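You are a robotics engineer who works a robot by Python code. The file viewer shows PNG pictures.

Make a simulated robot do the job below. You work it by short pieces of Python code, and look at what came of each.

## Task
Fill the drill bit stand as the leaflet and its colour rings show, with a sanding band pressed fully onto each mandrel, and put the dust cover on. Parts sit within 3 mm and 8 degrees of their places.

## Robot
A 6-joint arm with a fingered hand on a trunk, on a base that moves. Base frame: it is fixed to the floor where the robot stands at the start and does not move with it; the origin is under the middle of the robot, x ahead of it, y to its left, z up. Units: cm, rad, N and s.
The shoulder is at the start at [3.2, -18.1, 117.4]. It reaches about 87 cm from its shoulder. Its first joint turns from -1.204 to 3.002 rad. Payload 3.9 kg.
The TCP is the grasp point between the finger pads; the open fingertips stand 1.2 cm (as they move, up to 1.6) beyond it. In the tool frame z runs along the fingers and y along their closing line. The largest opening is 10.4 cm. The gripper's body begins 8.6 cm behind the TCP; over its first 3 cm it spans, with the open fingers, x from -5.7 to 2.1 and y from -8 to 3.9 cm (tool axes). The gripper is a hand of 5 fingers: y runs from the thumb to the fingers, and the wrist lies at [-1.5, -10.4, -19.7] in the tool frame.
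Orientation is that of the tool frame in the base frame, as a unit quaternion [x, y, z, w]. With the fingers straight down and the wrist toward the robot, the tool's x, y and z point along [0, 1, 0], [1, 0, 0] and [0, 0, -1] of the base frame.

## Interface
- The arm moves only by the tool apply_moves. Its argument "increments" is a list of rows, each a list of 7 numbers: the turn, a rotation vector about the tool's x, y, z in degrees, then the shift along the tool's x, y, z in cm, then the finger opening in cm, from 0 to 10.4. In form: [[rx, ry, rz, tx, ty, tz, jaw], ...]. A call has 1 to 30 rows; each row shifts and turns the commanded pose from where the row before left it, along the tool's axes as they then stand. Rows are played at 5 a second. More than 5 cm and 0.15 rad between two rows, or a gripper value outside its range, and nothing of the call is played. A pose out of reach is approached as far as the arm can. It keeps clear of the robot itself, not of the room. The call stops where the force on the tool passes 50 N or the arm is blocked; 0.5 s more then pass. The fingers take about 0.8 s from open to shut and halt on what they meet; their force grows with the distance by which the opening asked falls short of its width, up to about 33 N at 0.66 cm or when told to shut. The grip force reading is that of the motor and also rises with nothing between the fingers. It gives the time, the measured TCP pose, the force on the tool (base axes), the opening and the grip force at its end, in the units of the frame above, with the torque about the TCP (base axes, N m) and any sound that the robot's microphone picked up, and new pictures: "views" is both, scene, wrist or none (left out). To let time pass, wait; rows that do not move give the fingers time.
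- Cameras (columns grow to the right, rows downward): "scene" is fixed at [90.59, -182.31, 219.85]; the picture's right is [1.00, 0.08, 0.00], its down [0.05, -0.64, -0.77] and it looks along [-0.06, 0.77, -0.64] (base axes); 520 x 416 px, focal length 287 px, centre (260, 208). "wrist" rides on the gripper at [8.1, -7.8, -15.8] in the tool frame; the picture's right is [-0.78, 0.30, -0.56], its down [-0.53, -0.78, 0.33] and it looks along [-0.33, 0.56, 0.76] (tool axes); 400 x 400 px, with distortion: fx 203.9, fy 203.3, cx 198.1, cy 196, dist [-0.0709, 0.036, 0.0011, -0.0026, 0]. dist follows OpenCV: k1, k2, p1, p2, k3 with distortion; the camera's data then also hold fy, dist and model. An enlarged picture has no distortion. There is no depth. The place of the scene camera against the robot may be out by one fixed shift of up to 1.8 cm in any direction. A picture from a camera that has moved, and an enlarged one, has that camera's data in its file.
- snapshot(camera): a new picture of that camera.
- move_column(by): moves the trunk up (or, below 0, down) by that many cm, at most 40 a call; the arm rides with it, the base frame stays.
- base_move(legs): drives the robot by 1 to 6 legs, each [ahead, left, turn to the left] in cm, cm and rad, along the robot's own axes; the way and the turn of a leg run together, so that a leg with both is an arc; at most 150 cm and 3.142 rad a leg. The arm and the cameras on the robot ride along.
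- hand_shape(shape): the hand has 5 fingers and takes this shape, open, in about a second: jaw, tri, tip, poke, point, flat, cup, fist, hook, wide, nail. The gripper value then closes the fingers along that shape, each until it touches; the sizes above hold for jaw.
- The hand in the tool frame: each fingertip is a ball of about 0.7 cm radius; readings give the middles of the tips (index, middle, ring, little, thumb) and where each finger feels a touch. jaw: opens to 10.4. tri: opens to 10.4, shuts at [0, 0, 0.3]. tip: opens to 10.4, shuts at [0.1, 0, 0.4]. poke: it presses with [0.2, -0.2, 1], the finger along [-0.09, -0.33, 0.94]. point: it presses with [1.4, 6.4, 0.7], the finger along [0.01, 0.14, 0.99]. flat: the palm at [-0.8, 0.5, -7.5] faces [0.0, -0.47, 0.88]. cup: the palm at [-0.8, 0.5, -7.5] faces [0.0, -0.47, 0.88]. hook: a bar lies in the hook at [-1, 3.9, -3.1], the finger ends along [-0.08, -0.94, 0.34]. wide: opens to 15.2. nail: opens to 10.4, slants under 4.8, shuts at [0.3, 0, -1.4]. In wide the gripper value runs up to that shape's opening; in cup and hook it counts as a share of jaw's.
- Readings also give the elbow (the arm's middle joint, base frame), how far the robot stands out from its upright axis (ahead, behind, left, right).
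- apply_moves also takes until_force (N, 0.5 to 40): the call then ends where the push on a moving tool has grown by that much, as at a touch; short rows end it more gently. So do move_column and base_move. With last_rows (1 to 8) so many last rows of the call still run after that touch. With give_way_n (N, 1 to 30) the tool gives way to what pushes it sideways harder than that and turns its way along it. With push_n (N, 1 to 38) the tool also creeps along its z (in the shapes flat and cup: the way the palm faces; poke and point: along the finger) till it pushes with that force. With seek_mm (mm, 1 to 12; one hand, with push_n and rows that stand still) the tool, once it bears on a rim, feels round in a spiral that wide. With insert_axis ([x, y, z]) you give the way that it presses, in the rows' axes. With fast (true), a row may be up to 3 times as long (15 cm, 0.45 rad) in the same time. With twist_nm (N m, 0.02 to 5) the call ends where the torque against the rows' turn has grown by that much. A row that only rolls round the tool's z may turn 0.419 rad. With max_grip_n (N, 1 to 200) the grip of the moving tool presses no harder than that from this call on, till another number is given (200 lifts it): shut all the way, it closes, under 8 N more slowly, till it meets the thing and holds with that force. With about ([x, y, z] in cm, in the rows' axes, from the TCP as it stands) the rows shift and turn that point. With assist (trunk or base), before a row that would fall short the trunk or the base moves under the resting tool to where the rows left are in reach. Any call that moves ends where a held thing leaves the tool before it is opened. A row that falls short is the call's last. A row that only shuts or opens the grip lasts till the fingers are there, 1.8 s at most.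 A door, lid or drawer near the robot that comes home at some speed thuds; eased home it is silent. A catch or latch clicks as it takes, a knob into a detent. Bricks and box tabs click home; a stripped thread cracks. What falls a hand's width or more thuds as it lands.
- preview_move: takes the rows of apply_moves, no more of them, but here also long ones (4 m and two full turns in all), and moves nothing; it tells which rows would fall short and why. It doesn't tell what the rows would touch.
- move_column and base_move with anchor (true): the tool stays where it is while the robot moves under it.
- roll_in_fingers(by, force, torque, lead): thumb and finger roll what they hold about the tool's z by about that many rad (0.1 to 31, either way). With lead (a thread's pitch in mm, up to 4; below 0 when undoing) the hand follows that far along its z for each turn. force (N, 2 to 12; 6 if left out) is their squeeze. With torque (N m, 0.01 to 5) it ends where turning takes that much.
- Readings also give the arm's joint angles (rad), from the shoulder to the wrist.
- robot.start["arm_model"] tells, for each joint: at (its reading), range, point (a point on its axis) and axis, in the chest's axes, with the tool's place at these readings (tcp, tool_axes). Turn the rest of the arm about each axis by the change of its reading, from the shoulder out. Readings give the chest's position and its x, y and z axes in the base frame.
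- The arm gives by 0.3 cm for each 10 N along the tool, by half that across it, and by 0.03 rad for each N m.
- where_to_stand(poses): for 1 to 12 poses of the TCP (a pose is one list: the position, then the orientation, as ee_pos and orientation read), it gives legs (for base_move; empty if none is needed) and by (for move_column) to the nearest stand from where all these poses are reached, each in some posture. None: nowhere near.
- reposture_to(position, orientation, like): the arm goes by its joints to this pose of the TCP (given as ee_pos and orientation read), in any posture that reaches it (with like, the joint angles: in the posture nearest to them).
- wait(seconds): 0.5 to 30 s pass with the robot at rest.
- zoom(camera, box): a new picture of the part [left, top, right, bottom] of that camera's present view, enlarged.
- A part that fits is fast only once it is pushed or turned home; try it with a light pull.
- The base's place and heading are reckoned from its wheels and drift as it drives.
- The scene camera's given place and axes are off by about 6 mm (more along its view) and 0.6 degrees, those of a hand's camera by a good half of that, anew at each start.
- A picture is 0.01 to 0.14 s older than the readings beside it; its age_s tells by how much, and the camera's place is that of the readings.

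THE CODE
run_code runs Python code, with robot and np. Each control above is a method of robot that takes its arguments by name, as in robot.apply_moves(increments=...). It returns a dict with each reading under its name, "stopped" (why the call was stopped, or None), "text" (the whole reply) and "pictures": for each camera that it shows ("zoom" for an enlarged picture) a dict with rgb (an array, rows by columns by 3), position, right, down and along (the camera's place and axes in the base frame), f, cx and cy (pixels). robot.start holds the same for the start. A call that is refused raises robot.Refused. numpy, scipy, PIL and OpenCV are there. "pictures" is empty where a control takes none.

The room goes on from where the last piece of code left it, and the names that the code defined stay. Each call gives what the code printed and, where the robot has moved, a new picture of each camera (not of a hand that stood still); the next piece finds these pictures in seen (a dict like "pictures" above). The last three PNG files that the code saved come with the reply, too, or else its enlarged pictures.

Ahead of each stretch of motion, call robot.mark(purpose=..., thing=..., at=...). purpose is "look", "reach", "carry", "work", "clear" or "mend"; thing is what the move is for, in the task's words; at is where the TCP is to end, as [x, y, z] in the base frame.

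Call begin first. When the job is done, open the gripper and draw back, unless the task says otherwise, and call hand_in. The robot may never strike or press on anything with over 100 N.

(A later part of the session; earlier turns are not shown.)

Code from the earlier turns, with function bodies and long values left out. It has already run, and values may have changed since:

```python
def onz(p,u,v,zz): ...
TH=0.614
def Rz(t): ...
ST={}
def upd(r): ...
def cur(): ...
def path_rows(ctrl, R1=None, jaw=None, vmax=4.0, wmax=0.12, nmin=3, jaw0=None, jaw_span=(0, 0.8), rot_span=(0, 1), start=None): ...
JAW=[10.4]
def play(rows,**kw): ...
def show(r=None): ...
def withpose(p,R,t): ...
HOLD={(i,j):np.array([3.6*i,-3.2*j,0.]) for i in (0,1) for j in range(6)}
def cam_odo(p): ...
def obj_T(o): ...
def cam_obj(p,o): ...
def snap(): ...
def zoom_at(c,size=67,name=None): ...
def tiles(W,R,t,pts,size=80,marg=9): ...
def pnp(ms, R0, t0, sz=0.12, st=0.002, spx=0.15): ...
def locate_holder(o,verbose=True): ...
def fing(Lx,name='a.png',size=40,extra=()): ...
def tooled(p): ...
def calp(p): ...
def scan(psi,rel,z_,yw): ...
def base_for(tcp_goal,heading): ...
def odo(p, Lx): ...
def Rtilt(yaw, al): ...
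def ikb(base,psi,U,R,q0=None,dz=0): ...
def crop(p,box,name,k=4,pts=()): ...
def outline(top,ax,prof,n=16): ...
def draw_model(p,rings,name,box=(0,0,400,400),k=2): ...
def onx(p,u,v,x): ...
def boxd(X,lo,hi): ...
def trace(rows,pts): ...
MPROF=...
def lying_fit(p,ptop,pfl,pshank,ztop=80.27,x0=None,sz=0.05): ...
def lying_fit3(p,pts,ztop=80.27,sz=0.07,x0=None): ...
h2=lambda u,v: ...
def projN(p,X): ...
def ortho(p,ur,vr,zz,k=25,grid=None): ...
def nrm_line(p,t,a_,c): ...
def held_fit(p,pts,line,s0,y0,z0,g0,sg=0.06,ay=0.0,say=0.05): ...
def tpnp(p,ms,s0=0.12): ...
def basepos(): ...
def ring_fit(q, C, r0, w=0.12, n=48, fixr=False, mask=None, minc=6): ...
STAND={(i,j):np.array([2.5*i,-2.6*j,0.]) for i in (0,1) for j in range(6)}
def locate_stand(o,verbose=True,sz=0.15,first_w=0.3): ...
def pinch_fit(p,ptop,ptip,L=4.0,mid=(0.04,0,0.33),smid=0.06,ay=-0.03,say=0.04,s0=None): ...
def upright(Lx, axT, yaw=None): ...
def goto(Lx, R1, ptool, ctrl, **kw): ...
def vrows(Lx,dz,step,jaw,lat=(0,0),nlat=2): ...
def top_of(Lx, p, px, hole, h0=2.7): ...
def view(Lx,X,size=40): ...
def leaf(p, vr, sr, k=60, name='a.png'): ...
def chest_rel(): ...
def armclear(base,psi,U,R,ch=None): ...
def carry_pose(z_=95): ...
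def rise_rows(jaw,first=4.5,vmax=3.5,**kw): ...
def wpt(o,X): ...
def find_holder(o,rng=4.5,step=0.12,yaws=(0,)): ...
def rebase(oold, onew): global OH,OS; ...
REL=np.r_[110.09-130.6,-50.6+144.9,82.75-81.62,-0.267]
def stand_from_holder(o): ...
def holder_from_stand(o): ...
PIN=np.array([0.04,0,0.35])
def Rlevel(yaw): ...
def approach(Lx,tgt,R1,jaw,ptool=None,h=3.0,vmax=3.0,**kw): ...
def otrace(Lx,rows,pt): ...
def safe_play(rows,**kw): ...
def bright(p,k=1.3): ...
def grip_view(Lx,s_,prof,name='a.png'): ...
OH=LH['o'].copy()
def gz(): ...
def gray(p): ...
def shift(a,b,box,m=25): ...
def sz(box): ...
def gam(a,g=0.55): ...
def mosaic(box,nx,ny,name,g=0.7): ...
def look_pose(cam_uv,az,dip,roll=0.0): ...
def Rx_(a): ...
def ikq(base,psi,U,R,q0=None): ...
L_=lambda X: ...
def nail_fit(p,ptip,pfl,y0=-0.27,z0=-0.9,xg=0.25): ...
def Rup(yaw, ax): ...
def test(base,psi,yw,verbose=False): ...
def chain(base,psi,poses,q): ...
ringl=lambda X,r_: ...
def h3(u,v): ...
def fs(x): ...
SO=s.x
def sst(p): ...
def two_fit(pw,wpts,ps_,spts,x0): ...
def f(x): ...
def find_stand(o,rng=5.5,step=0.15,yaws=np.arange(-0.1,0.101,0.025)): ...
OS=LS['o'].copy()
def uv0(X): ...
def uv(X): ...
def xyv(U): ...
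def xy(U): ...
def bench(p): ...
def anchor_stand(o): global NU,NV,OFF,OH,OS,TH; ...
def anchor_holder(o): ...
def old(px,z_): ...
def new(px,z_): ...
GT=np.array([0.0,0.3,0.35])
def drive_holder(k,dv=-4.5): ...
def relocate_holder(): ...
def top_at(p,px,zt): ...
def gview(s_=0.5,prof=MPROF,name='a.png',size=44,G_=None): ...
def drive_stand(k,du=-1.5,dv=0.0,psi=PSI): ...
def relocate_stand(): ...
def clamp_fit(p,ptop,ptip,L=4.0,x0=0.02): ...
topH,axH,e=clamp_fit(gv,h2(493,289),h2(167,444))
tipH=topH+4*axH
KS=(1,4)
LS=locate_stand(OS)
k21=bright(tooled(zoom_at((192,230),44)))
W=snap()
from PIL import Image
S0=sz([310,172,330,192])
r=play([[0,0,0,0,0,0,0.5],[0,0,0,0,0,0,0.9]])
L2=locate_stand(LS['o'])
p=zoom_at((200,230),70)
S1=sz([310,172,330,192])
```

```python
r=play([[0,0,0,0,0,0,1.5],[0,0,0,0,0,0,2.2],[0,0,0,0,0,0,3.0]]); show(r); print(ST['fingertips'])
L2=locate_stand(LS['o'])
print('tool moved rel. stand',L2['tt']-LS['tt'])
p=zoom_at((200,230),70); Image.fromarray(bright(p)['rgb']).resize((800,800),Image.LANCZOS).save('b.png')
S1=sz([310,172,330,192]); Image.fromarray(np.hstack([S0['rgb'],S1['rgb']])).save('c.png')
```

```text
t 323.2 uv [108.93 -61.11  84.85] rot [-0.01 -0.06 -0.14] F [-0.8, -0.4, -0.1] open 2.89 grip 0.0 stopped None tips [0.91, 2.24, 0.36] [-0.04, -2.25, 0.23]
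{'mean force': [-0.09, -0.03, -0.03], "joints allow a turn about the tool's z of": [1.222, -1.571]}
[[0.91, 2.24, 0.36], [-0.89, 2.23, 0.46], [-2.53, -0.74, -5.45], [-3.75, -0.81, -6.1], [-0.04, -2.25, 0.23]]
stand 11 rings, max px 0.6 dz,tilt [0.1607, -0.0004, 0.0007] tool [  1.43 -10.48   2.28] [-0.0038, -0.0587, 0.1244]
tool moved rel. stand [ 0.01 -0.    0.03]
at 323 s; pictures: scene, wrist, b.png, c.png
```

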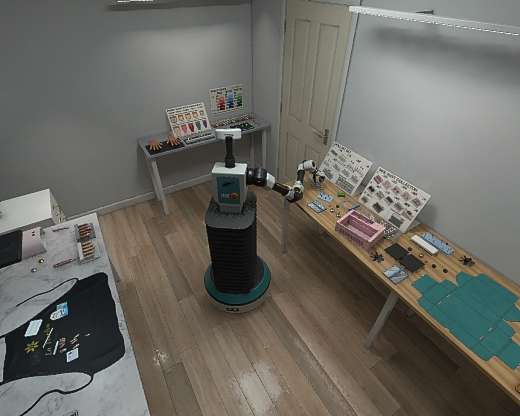

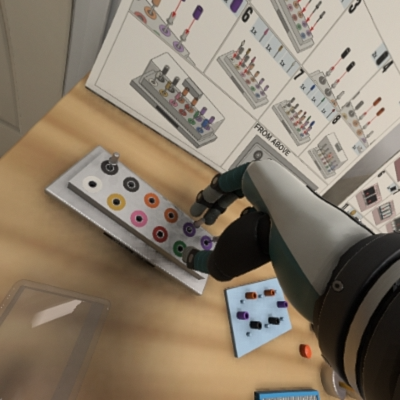

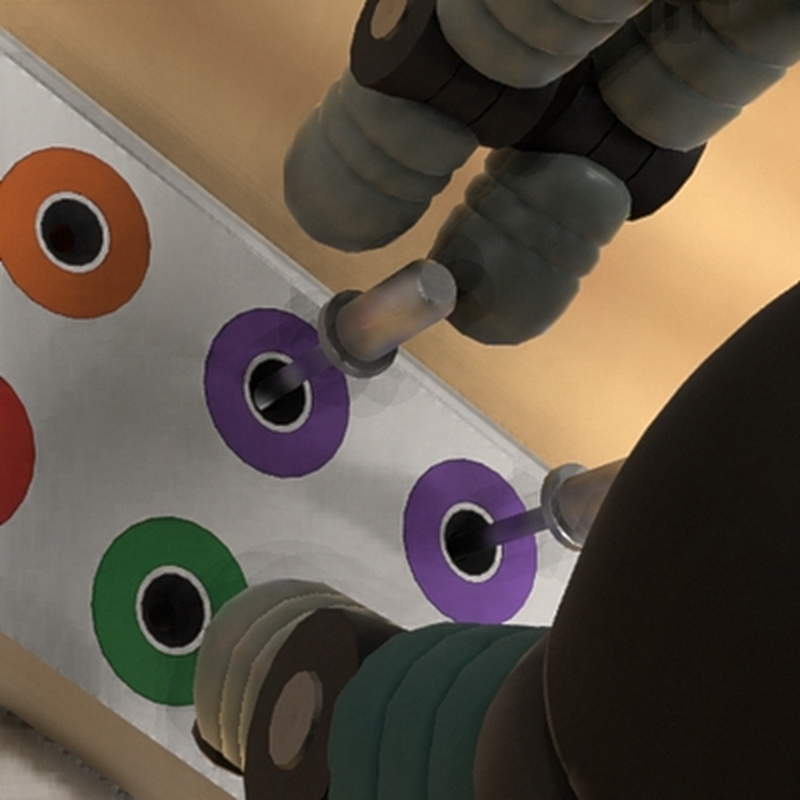

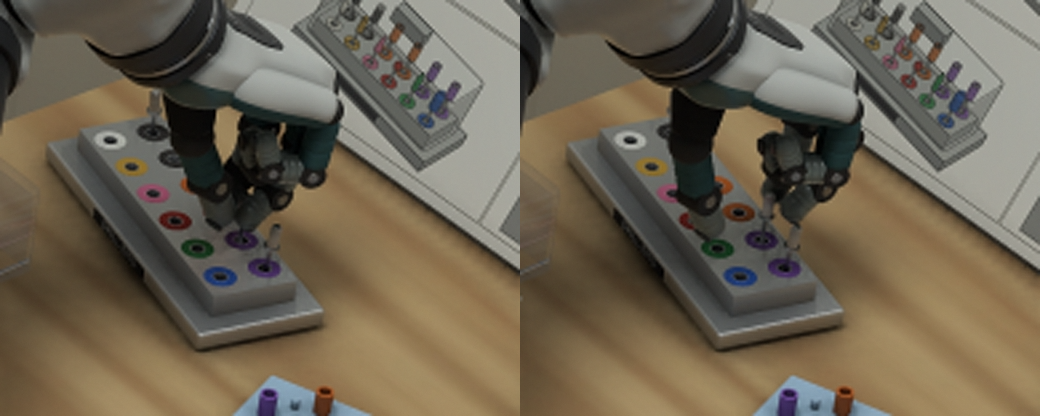

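```python
print(MPROF)
q=withpose(p,L2['R'],L2['t'])
print(q['rgb'].shape)
for nm,(u_,v_),z_,k in (('top14',(433,285),2.7,(1,4)),('fl14',(360,333),1.44,(1,4)),('fl15',(580,507),1.44,(1,5))):
    X=onz(q,u_/2-0.5,v_/2-0.5,z_); print(nm,X,X[:2]-STAND[k][:2])
q2=view(L2,STAND[(1,0)]+[0,0,1.3],36)
draw_model(bright(q2),outline(STAND[(1,0)]+[0,0,2.7],np.array([0,0,-1.]),MPROF),'a.png')
s=sst(sz([314,178,326,188])); 
rings=[]
for k in ((1,4),(1,5),(1,0)): rings+=outline(STAND[k]+[0,0,2.7],np.array([0,0,-1.]),MPROF)
Image.fromarray(s['rgb']).resize((1040,int(1040*s['rgb'].shape[0]/s['rgb'].shape[1])),Image.BICUBIC).save('c.png')
```

```text
[(0, 0.19), (0.1, 0.28), (1.2, 0.42), (1.35, 0.42), (4.0, 0.118)]
(400, 400, 3)
top14 [  2.66 -10.18   2.7 ] [0.16 0.22]
fl14 [  2.64 -10.29   1.44] [0.14 0.11]
fl15 [  2.66 -13.17   1.44] [ 0.16 -0.17]
at 323 s; pictures: a.png, c.png
```

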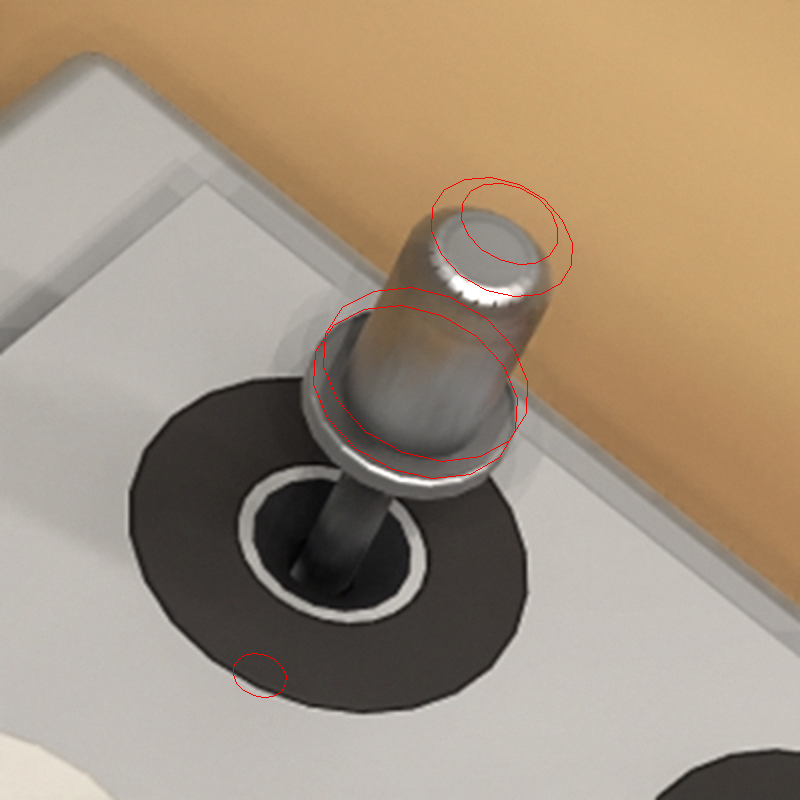

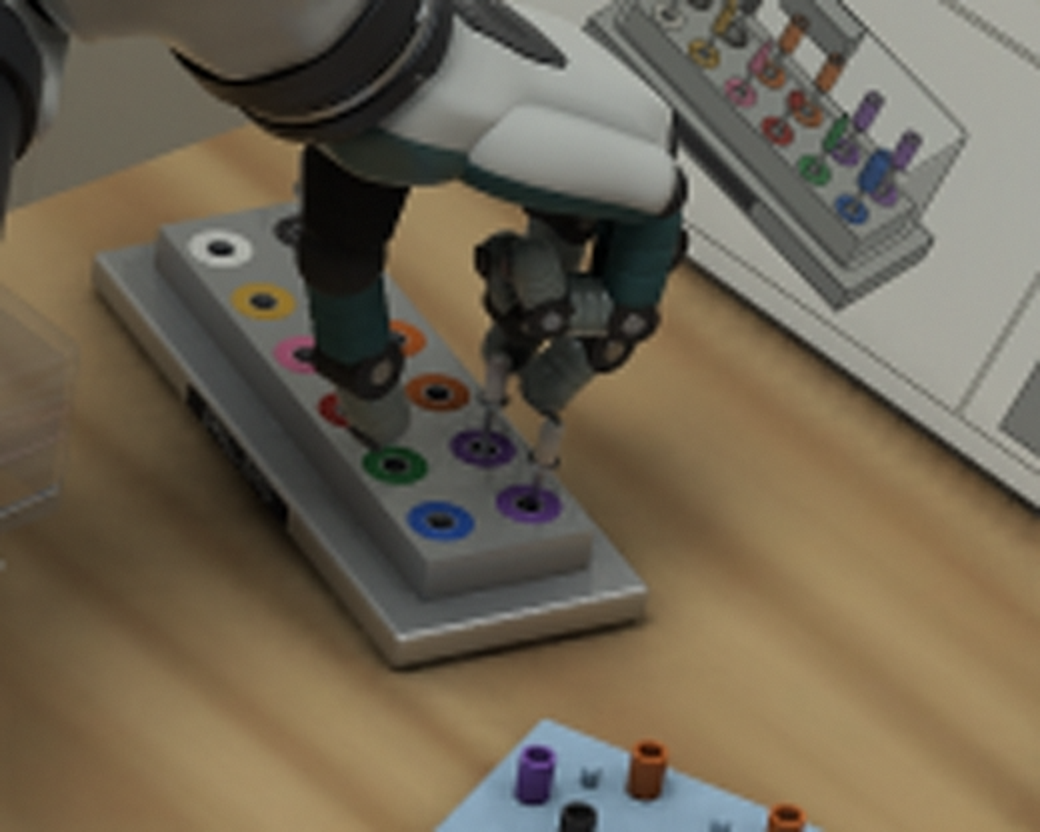

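```python
g,Rg=carry_pose()
robot.mark(purpose='clear',thing='third mandrel',at=[float(x) for x in g])
r=safe_play(rise_rows(3.0))
robot.mark(purpose='reach',thing='fourth mandrel',at=[float(x) for x in wpt(OH,HOLD[(0,4)]+[0,0,2.3])])
r=drive_holder((0,4))
LH=relocate_holder()
Image.fromarray(LH['W']['rgb']).resize((800,800),Image.LANCZOS).save('b.png')
pv=view(LH,HOLD[(0,4)]+[0,0,1.5],40)
draw_model(bright(pv),outline(HOLD[(0,4)]+[0,0,2.73],np.array([0,0,-1.]),MPROF),'a.png')
s=sz([314,178,326,188]); Image.fromarray(s['rgb']).save('c.png')
```

```text
t 325.3 uv [106.37 -60.19  95.17] rot [ 0.   -0.    0.37] F [0.0, 0.2, -0.4] open 2.9 grip 0.1 stopped None tips [0.91, 2.24, 0.36] [0.02, -2.24, 0.36]
{"joints allow a turn about the tool's z of": [1.92, -1.396]}
t 333.3 uv [ 127.3  -158.78   95.13] rot [ 0.  -0.   0.4] F [0.1, 0.0, 0.0] open 2.9 grip 0.0 stopped None tips [0.91, 2.24, 0.36] [0.02, -2.24, 0.36]
base (array([  50.29, -162.64]), np.float64(0.945))
holder 12 holes, max px 0.13 dz,tilt [-0.0545, -0.0004, 0.001] tool [ -2.63 -13.07  13.42] [0.0045, -0.0034, 0.4184]
score 6.77 holder moved in odometry by [-0.83 -0.98] -0.025
base (array([  51.57, -163.65]), np.float64(0.97))
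at 333 s; pictures: scene, wrist, b.png, a.png, c.png
```

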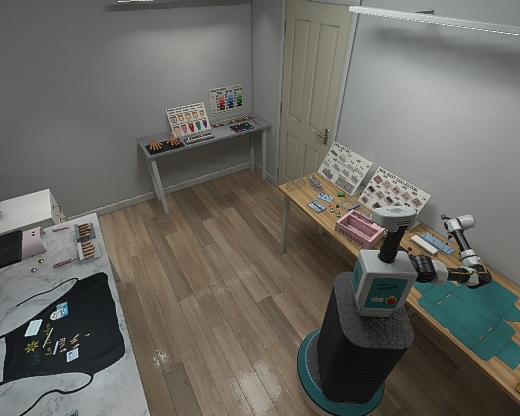

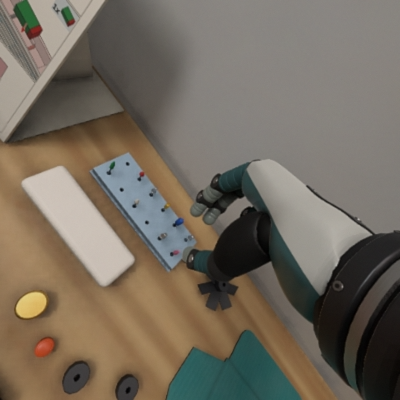

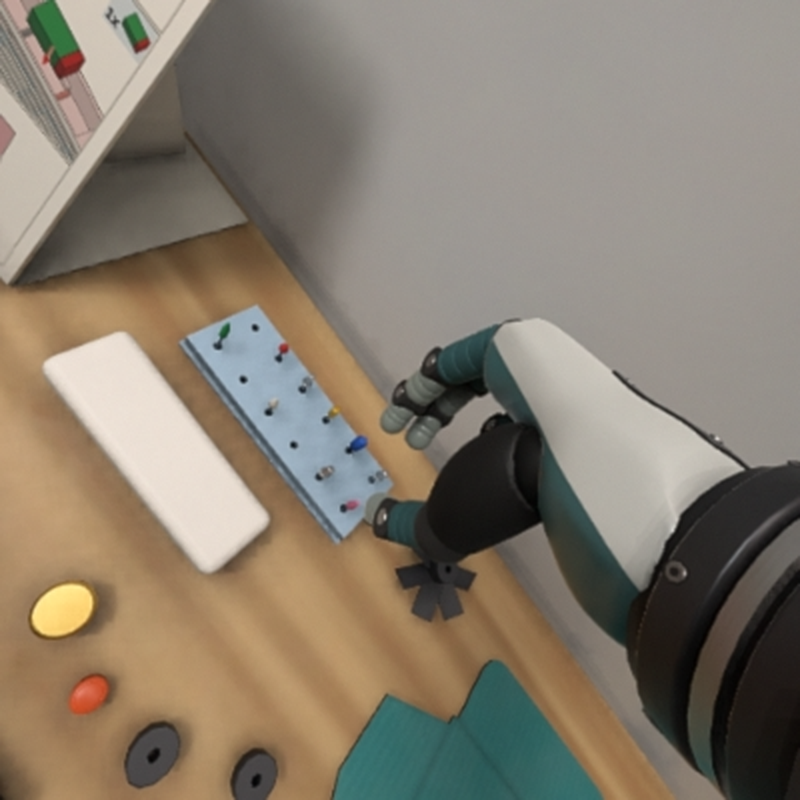

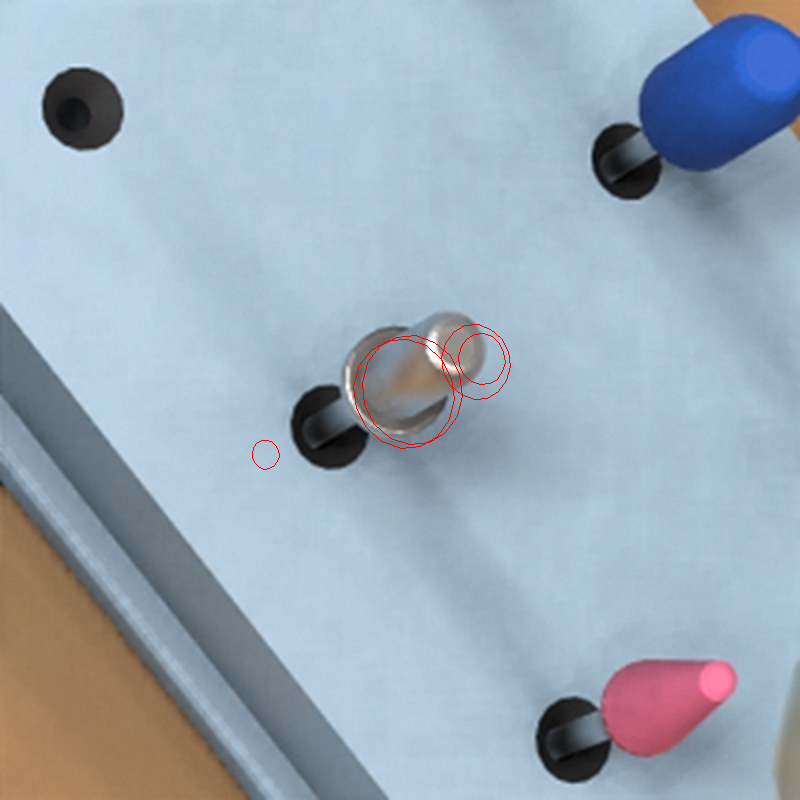

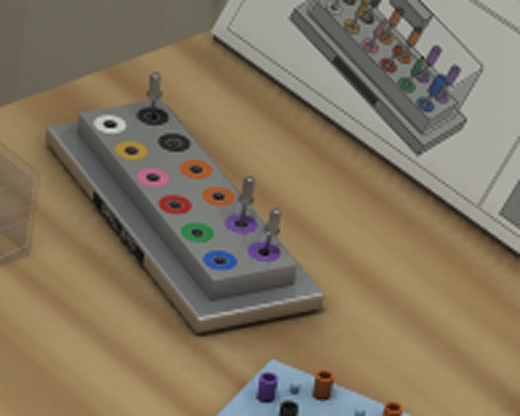

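```python
print('REL',REL,'OS',OS,'OH',OH,'SO',SO,'TH',TH)
def uvd(): return uv(OH[:3])
print(uv(OH[:3]),OH[3]-TH, uv(OS[:3]),OS[3]-TH)
s=sz([408,230,442,258]); Image.fromarray(s['rgb']).resize((1040,int(1040*s['rgb'].shape[0]/s['rgb'].shape[1])),Image.BICUBIC).save('c.png'); print(s['rgb'].shape)
```

```text
REL [-20.51  94.3    1.13  -0.27] OS [127.74  19.96  82.75   0.25] OH [192.32 -51.75  81.62   0.52] SO [117.52  24.02  84.02   0.39] TH 0.5138539481018332
[ 131.06 -144.81   81.62] 0.0050000000000000044 [110.08 -50.61  82.75] -0.262
(416, 520, 3)
at 333 s; pictures: c.png
```

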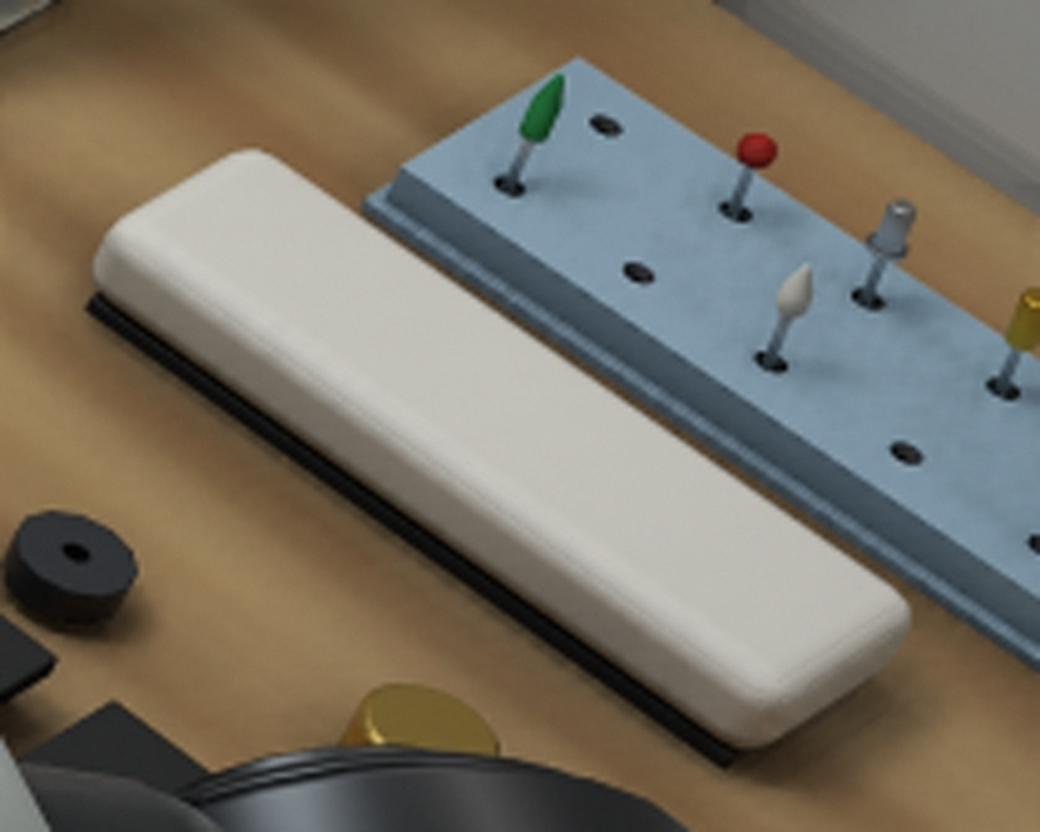

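```python
q=sst(s)
pk={(0,0):(510,186),(1,0):(605,125),(0,1):(638,272),(0,3):(905,452),(1,3):(1003,389),(1,1):(736,212),(0,2):(771,362),(1,2):(869,299)}
A=np.array([HOLD[k][:2] for k in pk]); B=np.array([onz(q,*h2(*pk[k]),-1.13)[:2] for k in pk])
a0,b0=A.mean(0),B.mean(0); H_=(A-a0).T@(B-b0); ang=np.arctan2(H_[0,1]-H_[1,0],H_[0,0]+H_[1,1]); Rm=Rz(ang).as_matrix()[:2,:2]
o_=b0-Rm@a0; print('holder in stand frame',o_,ang,'res',np.abs(A@Rm.T+o_-B).max(), 'scale',np.sqrt(((B-b0)**2).sum()/((A-a0)**2).sum()))
print('by REL',Rz(-OS[3]).apply(OH[:3]-OS[:3]),OH[3]-OS[3], REL[3])
```

```text
holder in stand frame [ 43.28 -85.39] 0.24869185429733337 res 0.03677702851075537 scale 0.996240156059905
by REL [ 44.66 -85.55  -1.13] 0.267 -0.267
at 333 s; pictures: none, as the robot has not moved
```

```python
def set_REL(hu,hv,hyaw):
    global REL
    REL=np.r_[Rz(-hyaw).apply([110.08-hu,-50.61-hv,0])[:2],1.13,-0.262-hyaw]
set_REL(131.94,-144.28,-0.015); anchor_holder(LH['o']); print(REL,basepos())
k=(0,4)
top=top_at(pv,(455,344),2.73); print('top',top,top-HOLD[k])
drum=HOLD[k]+(top-HOLD[k])*np.array([(2.25+0.9)/(2.73+0.9)]*2+[2.25/2.73]); print(drum)
tgt=np.r_[0.5*(drum[:2]+HOLD[k][:2]),2.25]
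R1=Rlevel(0.65)
rows=approach(LH,tgt+[0,0,1.6],R1,2.0,ptool=GT,h=2.0)
print(len(rows)); print(robot.preview_move(increments=rows)['text'][:400])
```

```text
[-23.26  93.33   1.13  -0.25] (array([  52.08, -161.53]), np.float64(0.95))
top [ -0.1  -12.58   2.73] [-0.1   0.22  2.73]
[ -0.09 -12.61   2.25]
6
every row is in reach
fingertips at the last pose, as now bent (base frame): [[198.5, -60.7, 85.4], [200.1, -61.4, 85.4], [200.5, -64.6, 91.3], [201.5, -65.2, 92.1], [197.6, -65.1, 85.5]]
at 333 s; pictures: scene, wrist
```

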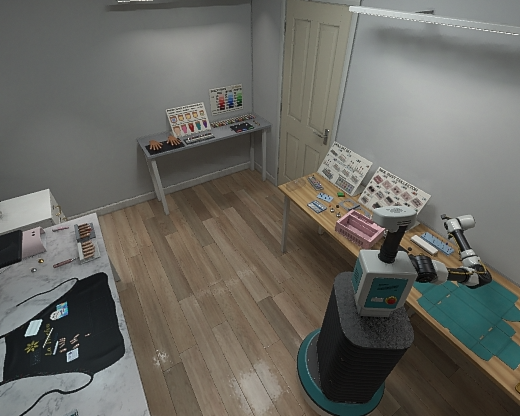

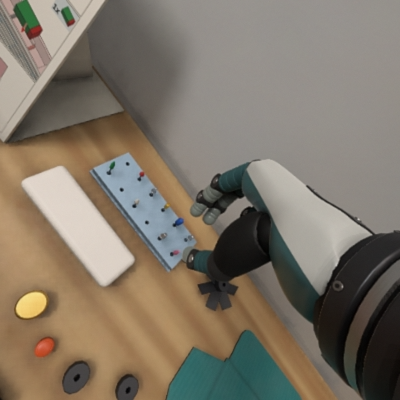

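```python
rows=approach(LH,tgt,R1,2.0,ptool=GT,h=2.5)
robot.mark(purpose='reach',thing='fourth mandrel',at=[float(x) for x in wpt(OH,tgt+[0,0,0.35])])
r=safe_play(rows,until_force=4)
L2=locate_holder(LH['o'])
print('grip point',L2['tt']+L2['Rt']@GT,'want',tgt)
pv=view(L2,HOLD[k]+[0,0,1.5],44)
draw_model(bright(pv),outline(HOLD[k]+[0,0,2.73],np.array([0,0,-1.]),MPROF),'a.png'); print(ST['fingertips'])
```

```text
t 338.4 uv [ 131.59 -157.2    84.28] rot [ 0.   -0.    0.63] F [-0.3, 0.4, 0.8] open 2.02 grip 0.1 stopped None tips [0.9, 1.65, 0.41] [0.03, -1.74, 0.3]
{"joints allow a turn about the tool's z of": [1.92, -0.698]}
holder 8 holes, max px 0.11 dz,tilt [-0.1112, 0.0004, 0.0009] tool [ -0.21 -13.02   2.55] [0.0034, -0.002, 0.6501]
grip point [  0.03 -12.84   2.2 ] want [ -0.04 -12.7    2.25]
[[0.9, 1.65, 0.41], [-0.88, 1.72, 0.43], [-2.53, -0.74, -5.45], [-3.56, -0.74, -6.03], [0.03, -1.74, 0.3]]
at 338 s; pictures: scene, wrist, a.png
```

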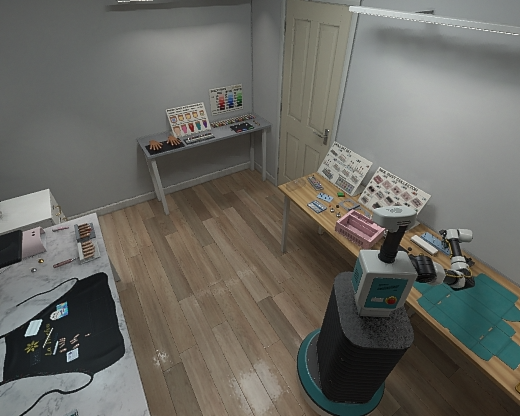

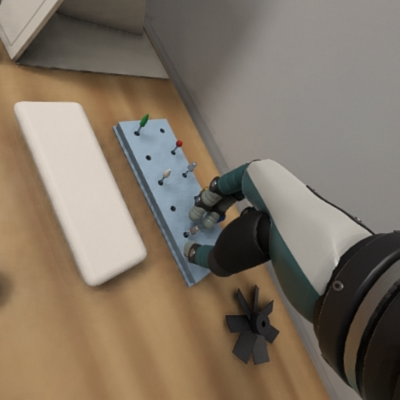

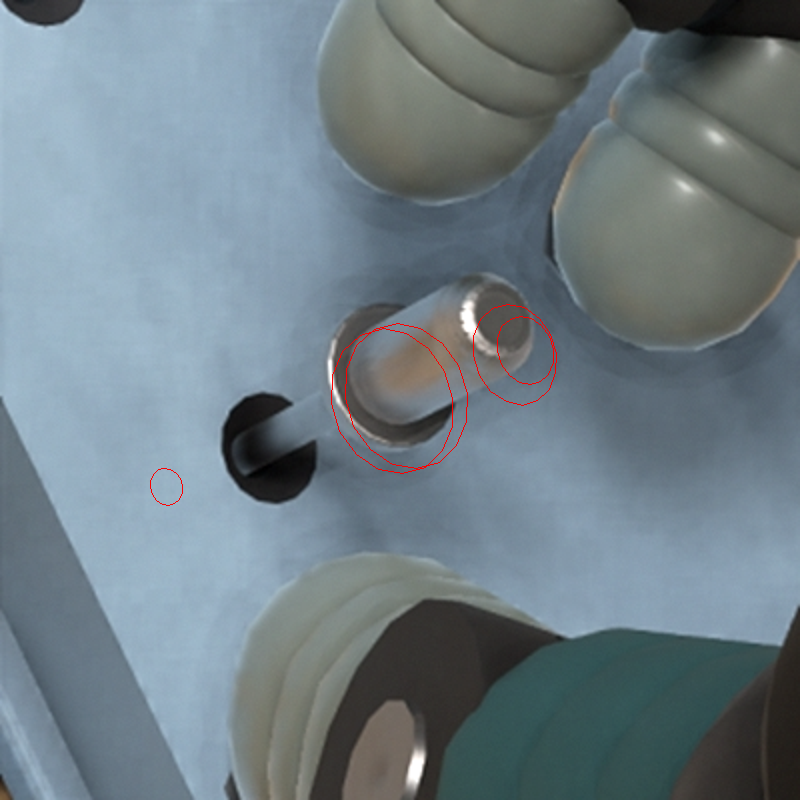

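```python
r=play([[0,0,0,0,0,0,0.0]],max_grip_n=2.0); show(r); print(ST['fingertips'])
L3=locate_holder(L2['o']); print('tool moved rel. holder',L3['tt']-L2['tt'],'hole in tool',L3['Rt'].T@(HOLD[k]-L3['tt']))
pv=gview(0.5)
```

```text
t 339.8 uv [ 131.55 -157.16   84.25] rot [ 0.   -0.    0.63] F [-0.3, 0.0, 0.5] open 0.04 grip 1.4 stopped None tips [0.8, 0.29, 0.35] [-0.02, -0.54, 0.28]
{'mean force': [-0.17, 0.34, 0.27], 'touch': [[0.25, 0.45, 0.05], [-0.33, 0.5, 0.35], None, None, [-0.12, 0.18, 0.26]], "joints allow a turn about the tool's z of": [1.92, -0.698]}
[[0.8, 0.29, 0.35], [-0.9, 0.37, 0.33], [-2.51, -0.71, -5.82], [-3.69, -0.82, -6.27], [-0.02, -0.54, 0.28]]
holder 10 holes, max px 0.13 dz,tilt [-0.1114, 0.0001, 0.0006] tool [ -0.26 -12.97   2.53] [0.003, -0.0023, 0.6501]
tool moved rel. holder [-0.05  0.05 -0.02] hole in tool [-0.03  0.3   2.53]
at 340 s; pictures: scene, wrist, a.png
```

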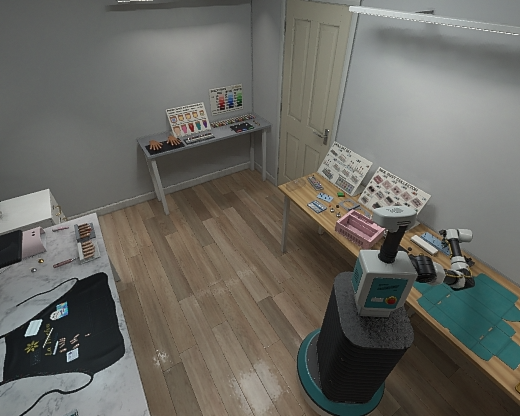

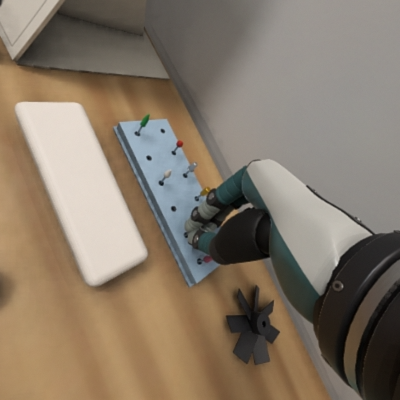

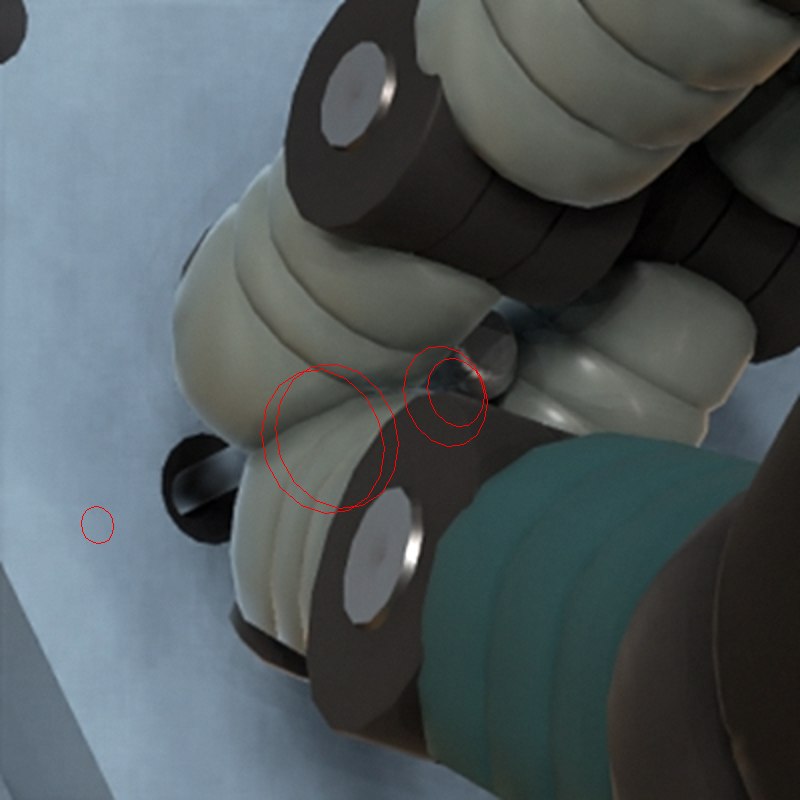

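```python
def lift_rows(Lx,jaw,dz=2.4,z_=92):
    up=vrows(Lx,dz,0.8,jaw)
    p,R=cur(); p1=p+[0,0,dz]; g,Rg=carry_pose(z_)
    return up+path_rows([p1+[0,0,2],np.r_[0.5*(p1+g)[:2],g[2]],g],Rg,jaw=jaw,jaw0=jaw,vmax=3.0,rot_span=(0.1,1),start=(p1,R))
robot.mark(purpose='carry',thing='fourth mandrel',at=[float(x) for x in wpt(OS,STAND[(1,3)]+[0,0,2.6])])
r=safe_play(lift_rows(L3,0.0),until_force=6); print(ST['fingertips'])
pv=gview(0.5,size=50)
```

```text
t 343.6 uv [ 129.05 -157.21   91.99] rot [0.   0.   0.41] F [-0.4, 0.4, 0.1] open 0.04 grip 1.6 stopped None tips [0.78, 0.2, 0.42] [-0.01, -0.34, 0.34]
{"joints allow a turn about the tool's z of": [1.92, -1.396]}
[[0.78, 0.2, 0.42], [-0.92, 0.37, 0.32], [-2.56, -0.62, -5.89], [-3.63, -0.71, -6.59], [-0.01, -0.34, 0.34]]
at 344 s; pictures: scene, wrist, a.png
```

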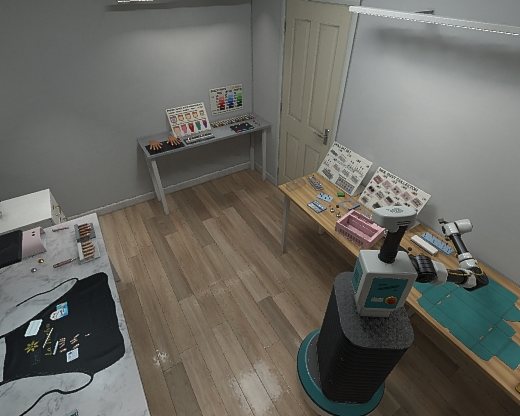

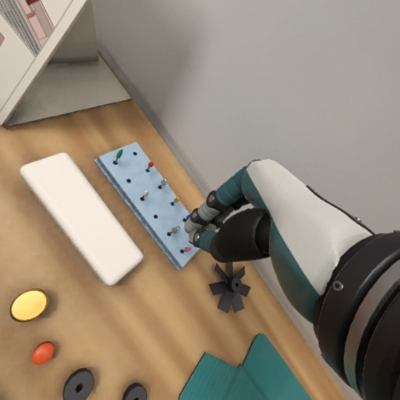

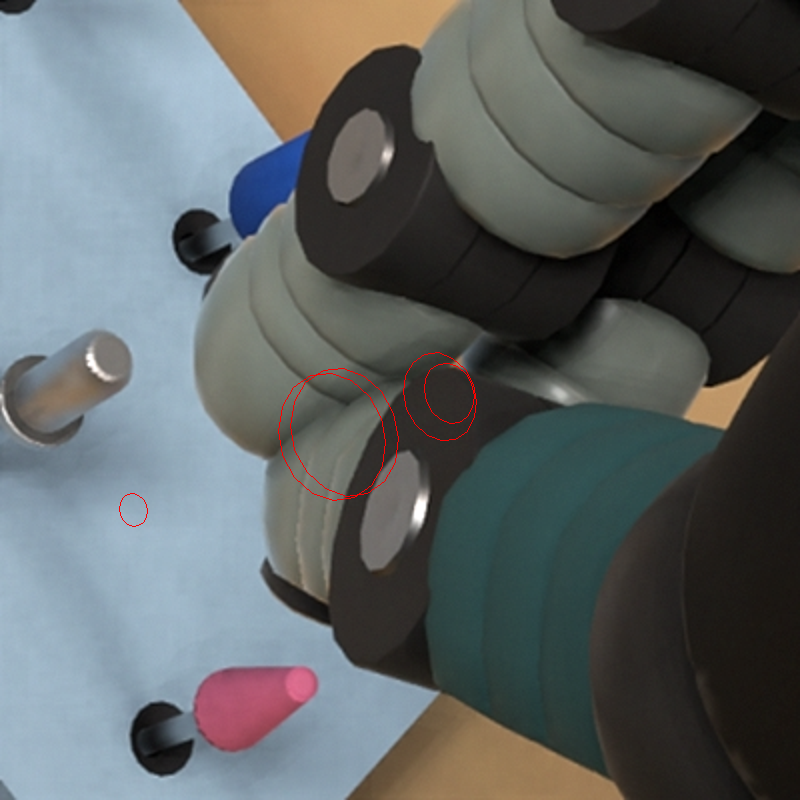

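```python
robot.mark(purpose='mend',thing='fourth mandrel',at=[float(x) for x in wpt(OH,tgt+[0,0,0.35])])
r=upd(robot.hand_shape(shape='tip')); JAW[0]=10.4; show(r)
LH=locate_holder(L3['o'])
pv=view(LH,HOLD[k]+[0,0,1.5],40)
draw_model(bright(pv),outline(HOLD[k]+[0,0,2.73],np.array([0,0,-1.]),MPROF),'a.png')
```

```text
t 345.1 uv [ 129.07 -157.2    91.96] rot [0.   0.   0.41] F [-0.1, 0.3, -0.1] open 9.53 grip 0.0 stopped None tips [0.09, 5.59, 0.29] [0.0, -5.57, 0.25]
holder 12 holes, max px 0.12 dz,tilt [-0.0596, 0.0013, 0.0004] tool [ -2.68 -13.06  10.21] [0.0025, 0.0019, 0.4275]
at 347 s; pictures: scene, wrist, a.png
```

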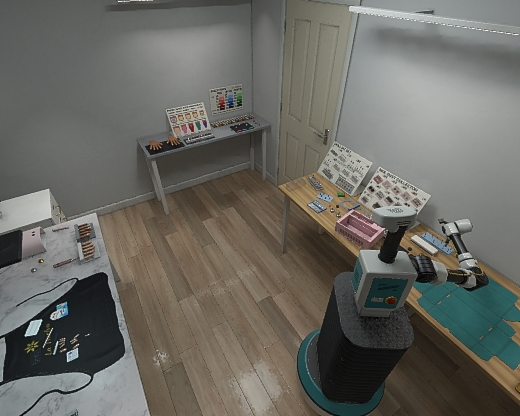

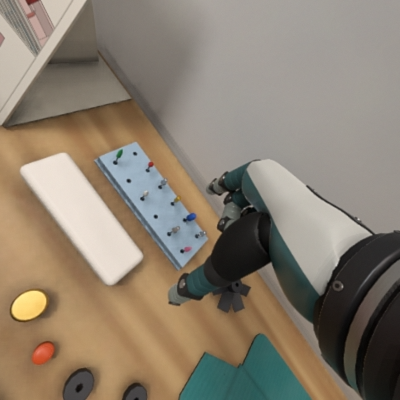

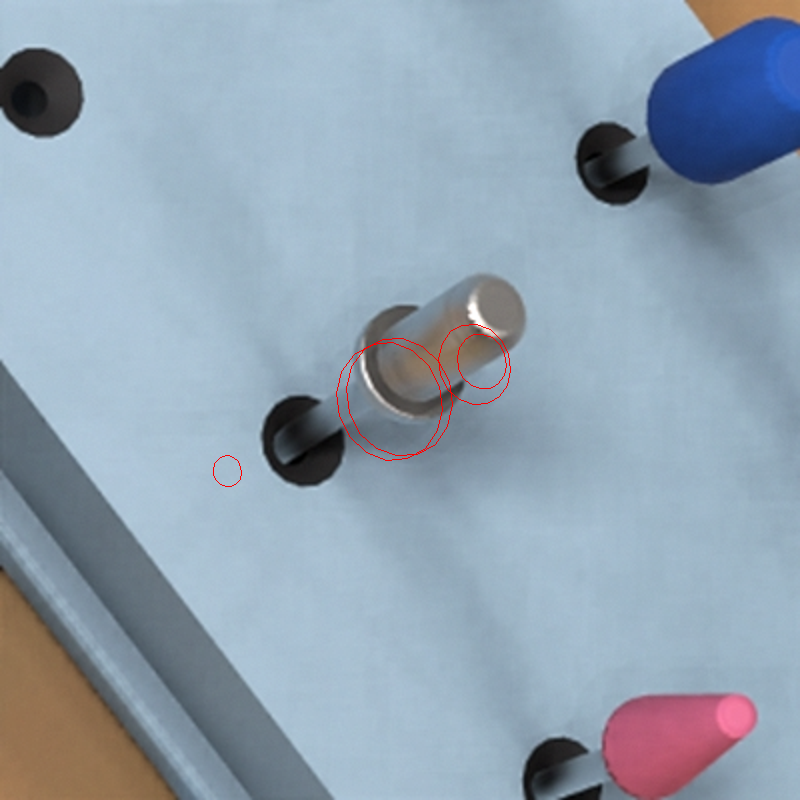

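```python
def lean_pt(top,hole,z_): return np.r_[hole[:2]+(top[:2]-hole[:2])*(z_+0.7)/(top[2]+0.7),z_]
top=top_at(pv,(496,308),2.73); print('top',top-HOLD[k])
tgt=lean_pt(top,HOLD[k],2.25); print(tgt)
rows=approach(LH,tgt,Rlevel(0.6),1.7,ptool=PIN,h=3.0,vmax=2.2)
print(np.round(otrace(LH,rows,PIN),2).tolist(),[round(w[6],1) for w in rows])
r=safe_play(rows,until_force=4)
L2=locate_holder(LH['o'])
print('grip point',L2['tt']+L2['Rt']@PIN,'want',tgt)
pv=view(L2,HOLD[k]+[0,0,1.5],44)
draw_model(bright(pv),outline(top,(np.r_[HOLD[k][:2],-0.7]-top)/np.linalg.norm(np.r_[HOLD[k][:2],-0.7]-top),MPROF),'a.png'); print(ST['fingertips'])
```

```text
top [0.34 0.21 2.73]
[  0.29 -12.62   2.25]
[[-1.81, -12.9, 9.56], [-0.63, -12.74, 8.51], [0.09, -12.65, 6.73], [0.28, -12.62, 4.81], [0.29, -12.62, 3.21], [0.29, -12.62, 2.58], [0.29, -12.62, 2.25]] [8.0, 5.6, 3.1, 1.7, 1.7, 1.7, 1.7]
t 353.0 uv [ 132.18 -156.82   84.3 ] rot [-0.01  0.    0.58] F [0.4, -0.1, 0.5] open 1.84 grip 0.2 stopped None tips [0.12, 1.53, 0.46] [0.07, -1.71, 0.37]
{"joints allow a turn about the tool's z of": [1.745, -0.698]}
holder 10 holes, max px 0.52 dz,tilt [-0.0577, 0.0003, -0.0] tool [  0.32 -12.65   2.63] [-0.0046, 0.0035, 0.5965]
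grip point [  0.29 -12.62   2.28] want [  0.29 -12.62   2.25]
[[0.12, 1.53, 0.46], [-0.87, -0.5, -4.73], [-2.49, -0.71, -5.55], [-3.58, -0.7, -6.19], [0.07, -1.71, 0.37]]
at 353 s; pictures: scene, wrist, a.png
```

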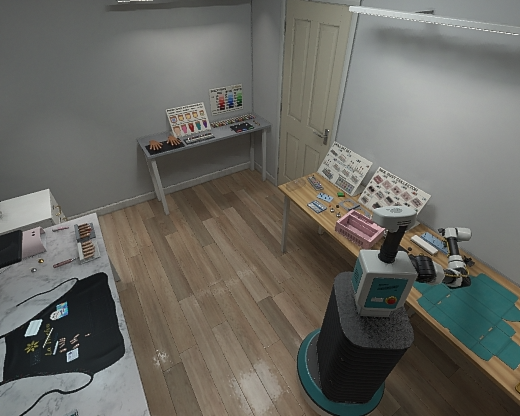

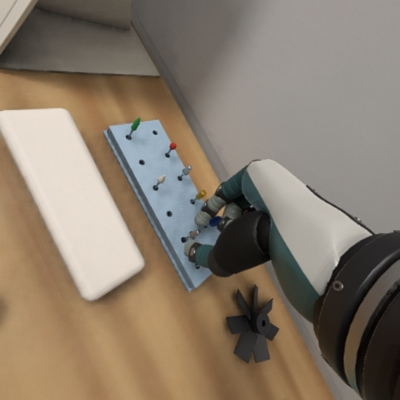

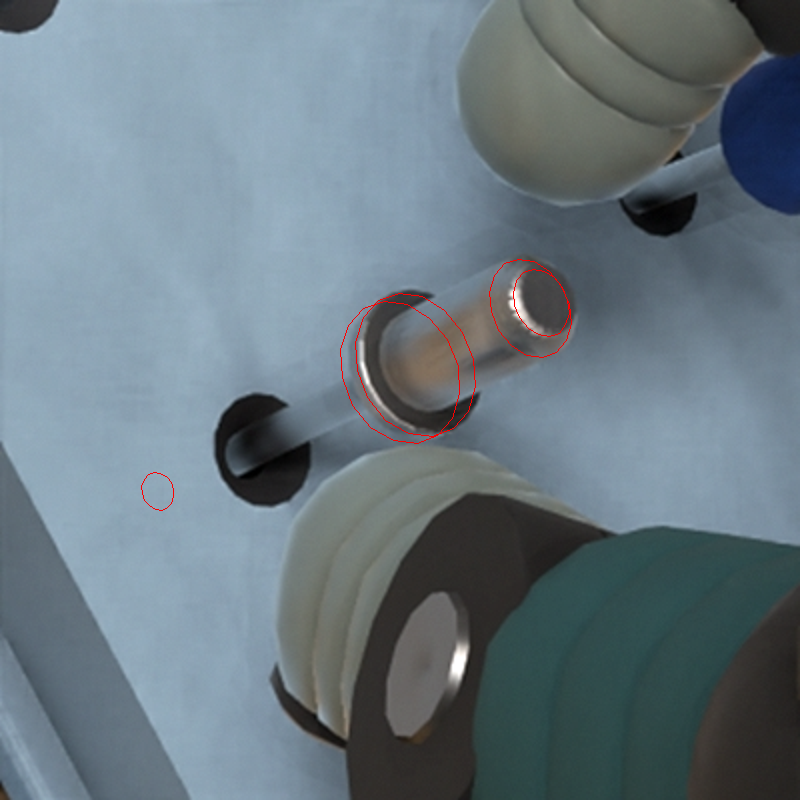

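```python
r=play([[0,0,0,0,0,0,0.0]],max_grip_n=3.0); show(r); print(ST['fingertips'])
L3=locate_holder(L2['o']); print('tool moved rel. holder',L3['tt']-L2['tt'],'hole in tool',L3['Rt'].T@(HOLD[k]-L3['tt']))
pv=gview(0.48,G_=PIN); G0=pv
```

```text
t 354.5 uv [ 132.18 -156.8    84.31] rot [-0.01  0.    0.58] F [-0.2, -0.8, 0.3] open 0.13 grip 2.8 stopped None tips [0.05, 0.68, 0.44] [-0.01, -1.01, 0.25]
{'mean force': [-0.17, -0.13, 0.23], 'touch': [[0.08, 0.18, 0.44], None, None, None, [0.08, -0.4, 0.29]], "joints allow a turn about the tool's z of": [1.745, -0.698]}
[[0.05, 0.68, 0.44], [-0.88, -0.38, -5.16], [-2.5, -0.69, -6.04], [-3.56, -0.8, -6.48], [-0.01, -1.01, 0.25]]
holder 10 holes, max px 0.11 dz,tilt [-0.0559, -0.0001, 0.0004] tool [  0.3  -12.63   2.64] [-0.0046, 0.0039, 0.596]
tool moved rel. holder [-0.01  0.03  0.01] hole in tool [ 0.04 -0.33  2.64]
at 355 s; pictures: scene, wrist, a.png
```

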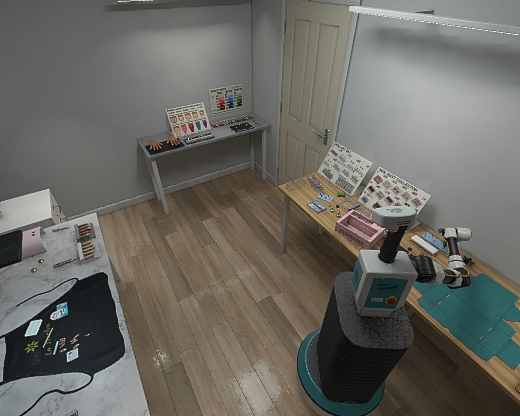

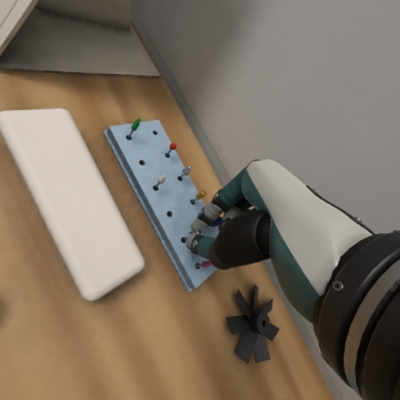

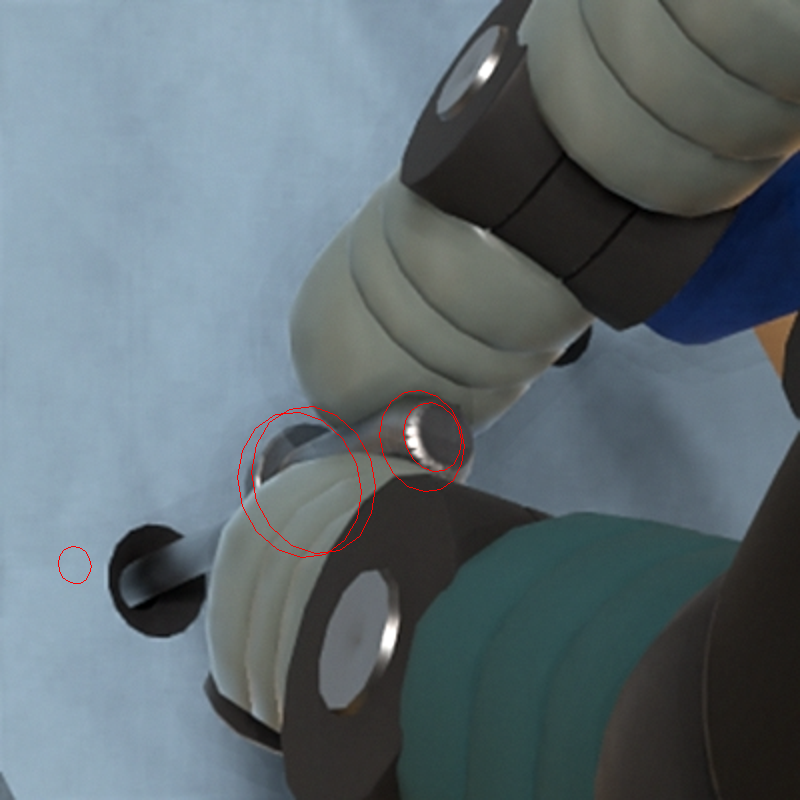

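```python
robot.mark(purpose='carry',thing='fourth mandrel',at=[float(x) for x in wpt(OS,STAND[(1,3)]+[0,0,2.6])])
r=safe_play(lift_rows(L3,0.0,dz=1.8)); print(ST['fingertips'])
pv=gview(0.48,G_=PIN); G1=pv
```

```text
t 356.4 uv [ 128.88 -157.18   91.91] rot [0.   0.   0.41] F [-0.9, 1.3, -0.6] open 0.12 grip 3.3 stopped None tips [0.05, 0.68, 0.44] [-0.01, -1.01, 0.25]
{'touch': [[0.07, 0.16, 0.38], None, None, None, [0.14, -0.37, 0.31]], "joints allow a turn about the tool's z of": [1.92, -1.396]}
[[0.05, 0.68, 0.44], [-0.84, -0.36, -5.29], [-2.49, -0.61, -6.05], [-3.69, -0.77, -6.57], [-0.01, -1.01, 0.25]]
at 356 s; pictures: scene, wrist, a.png
```

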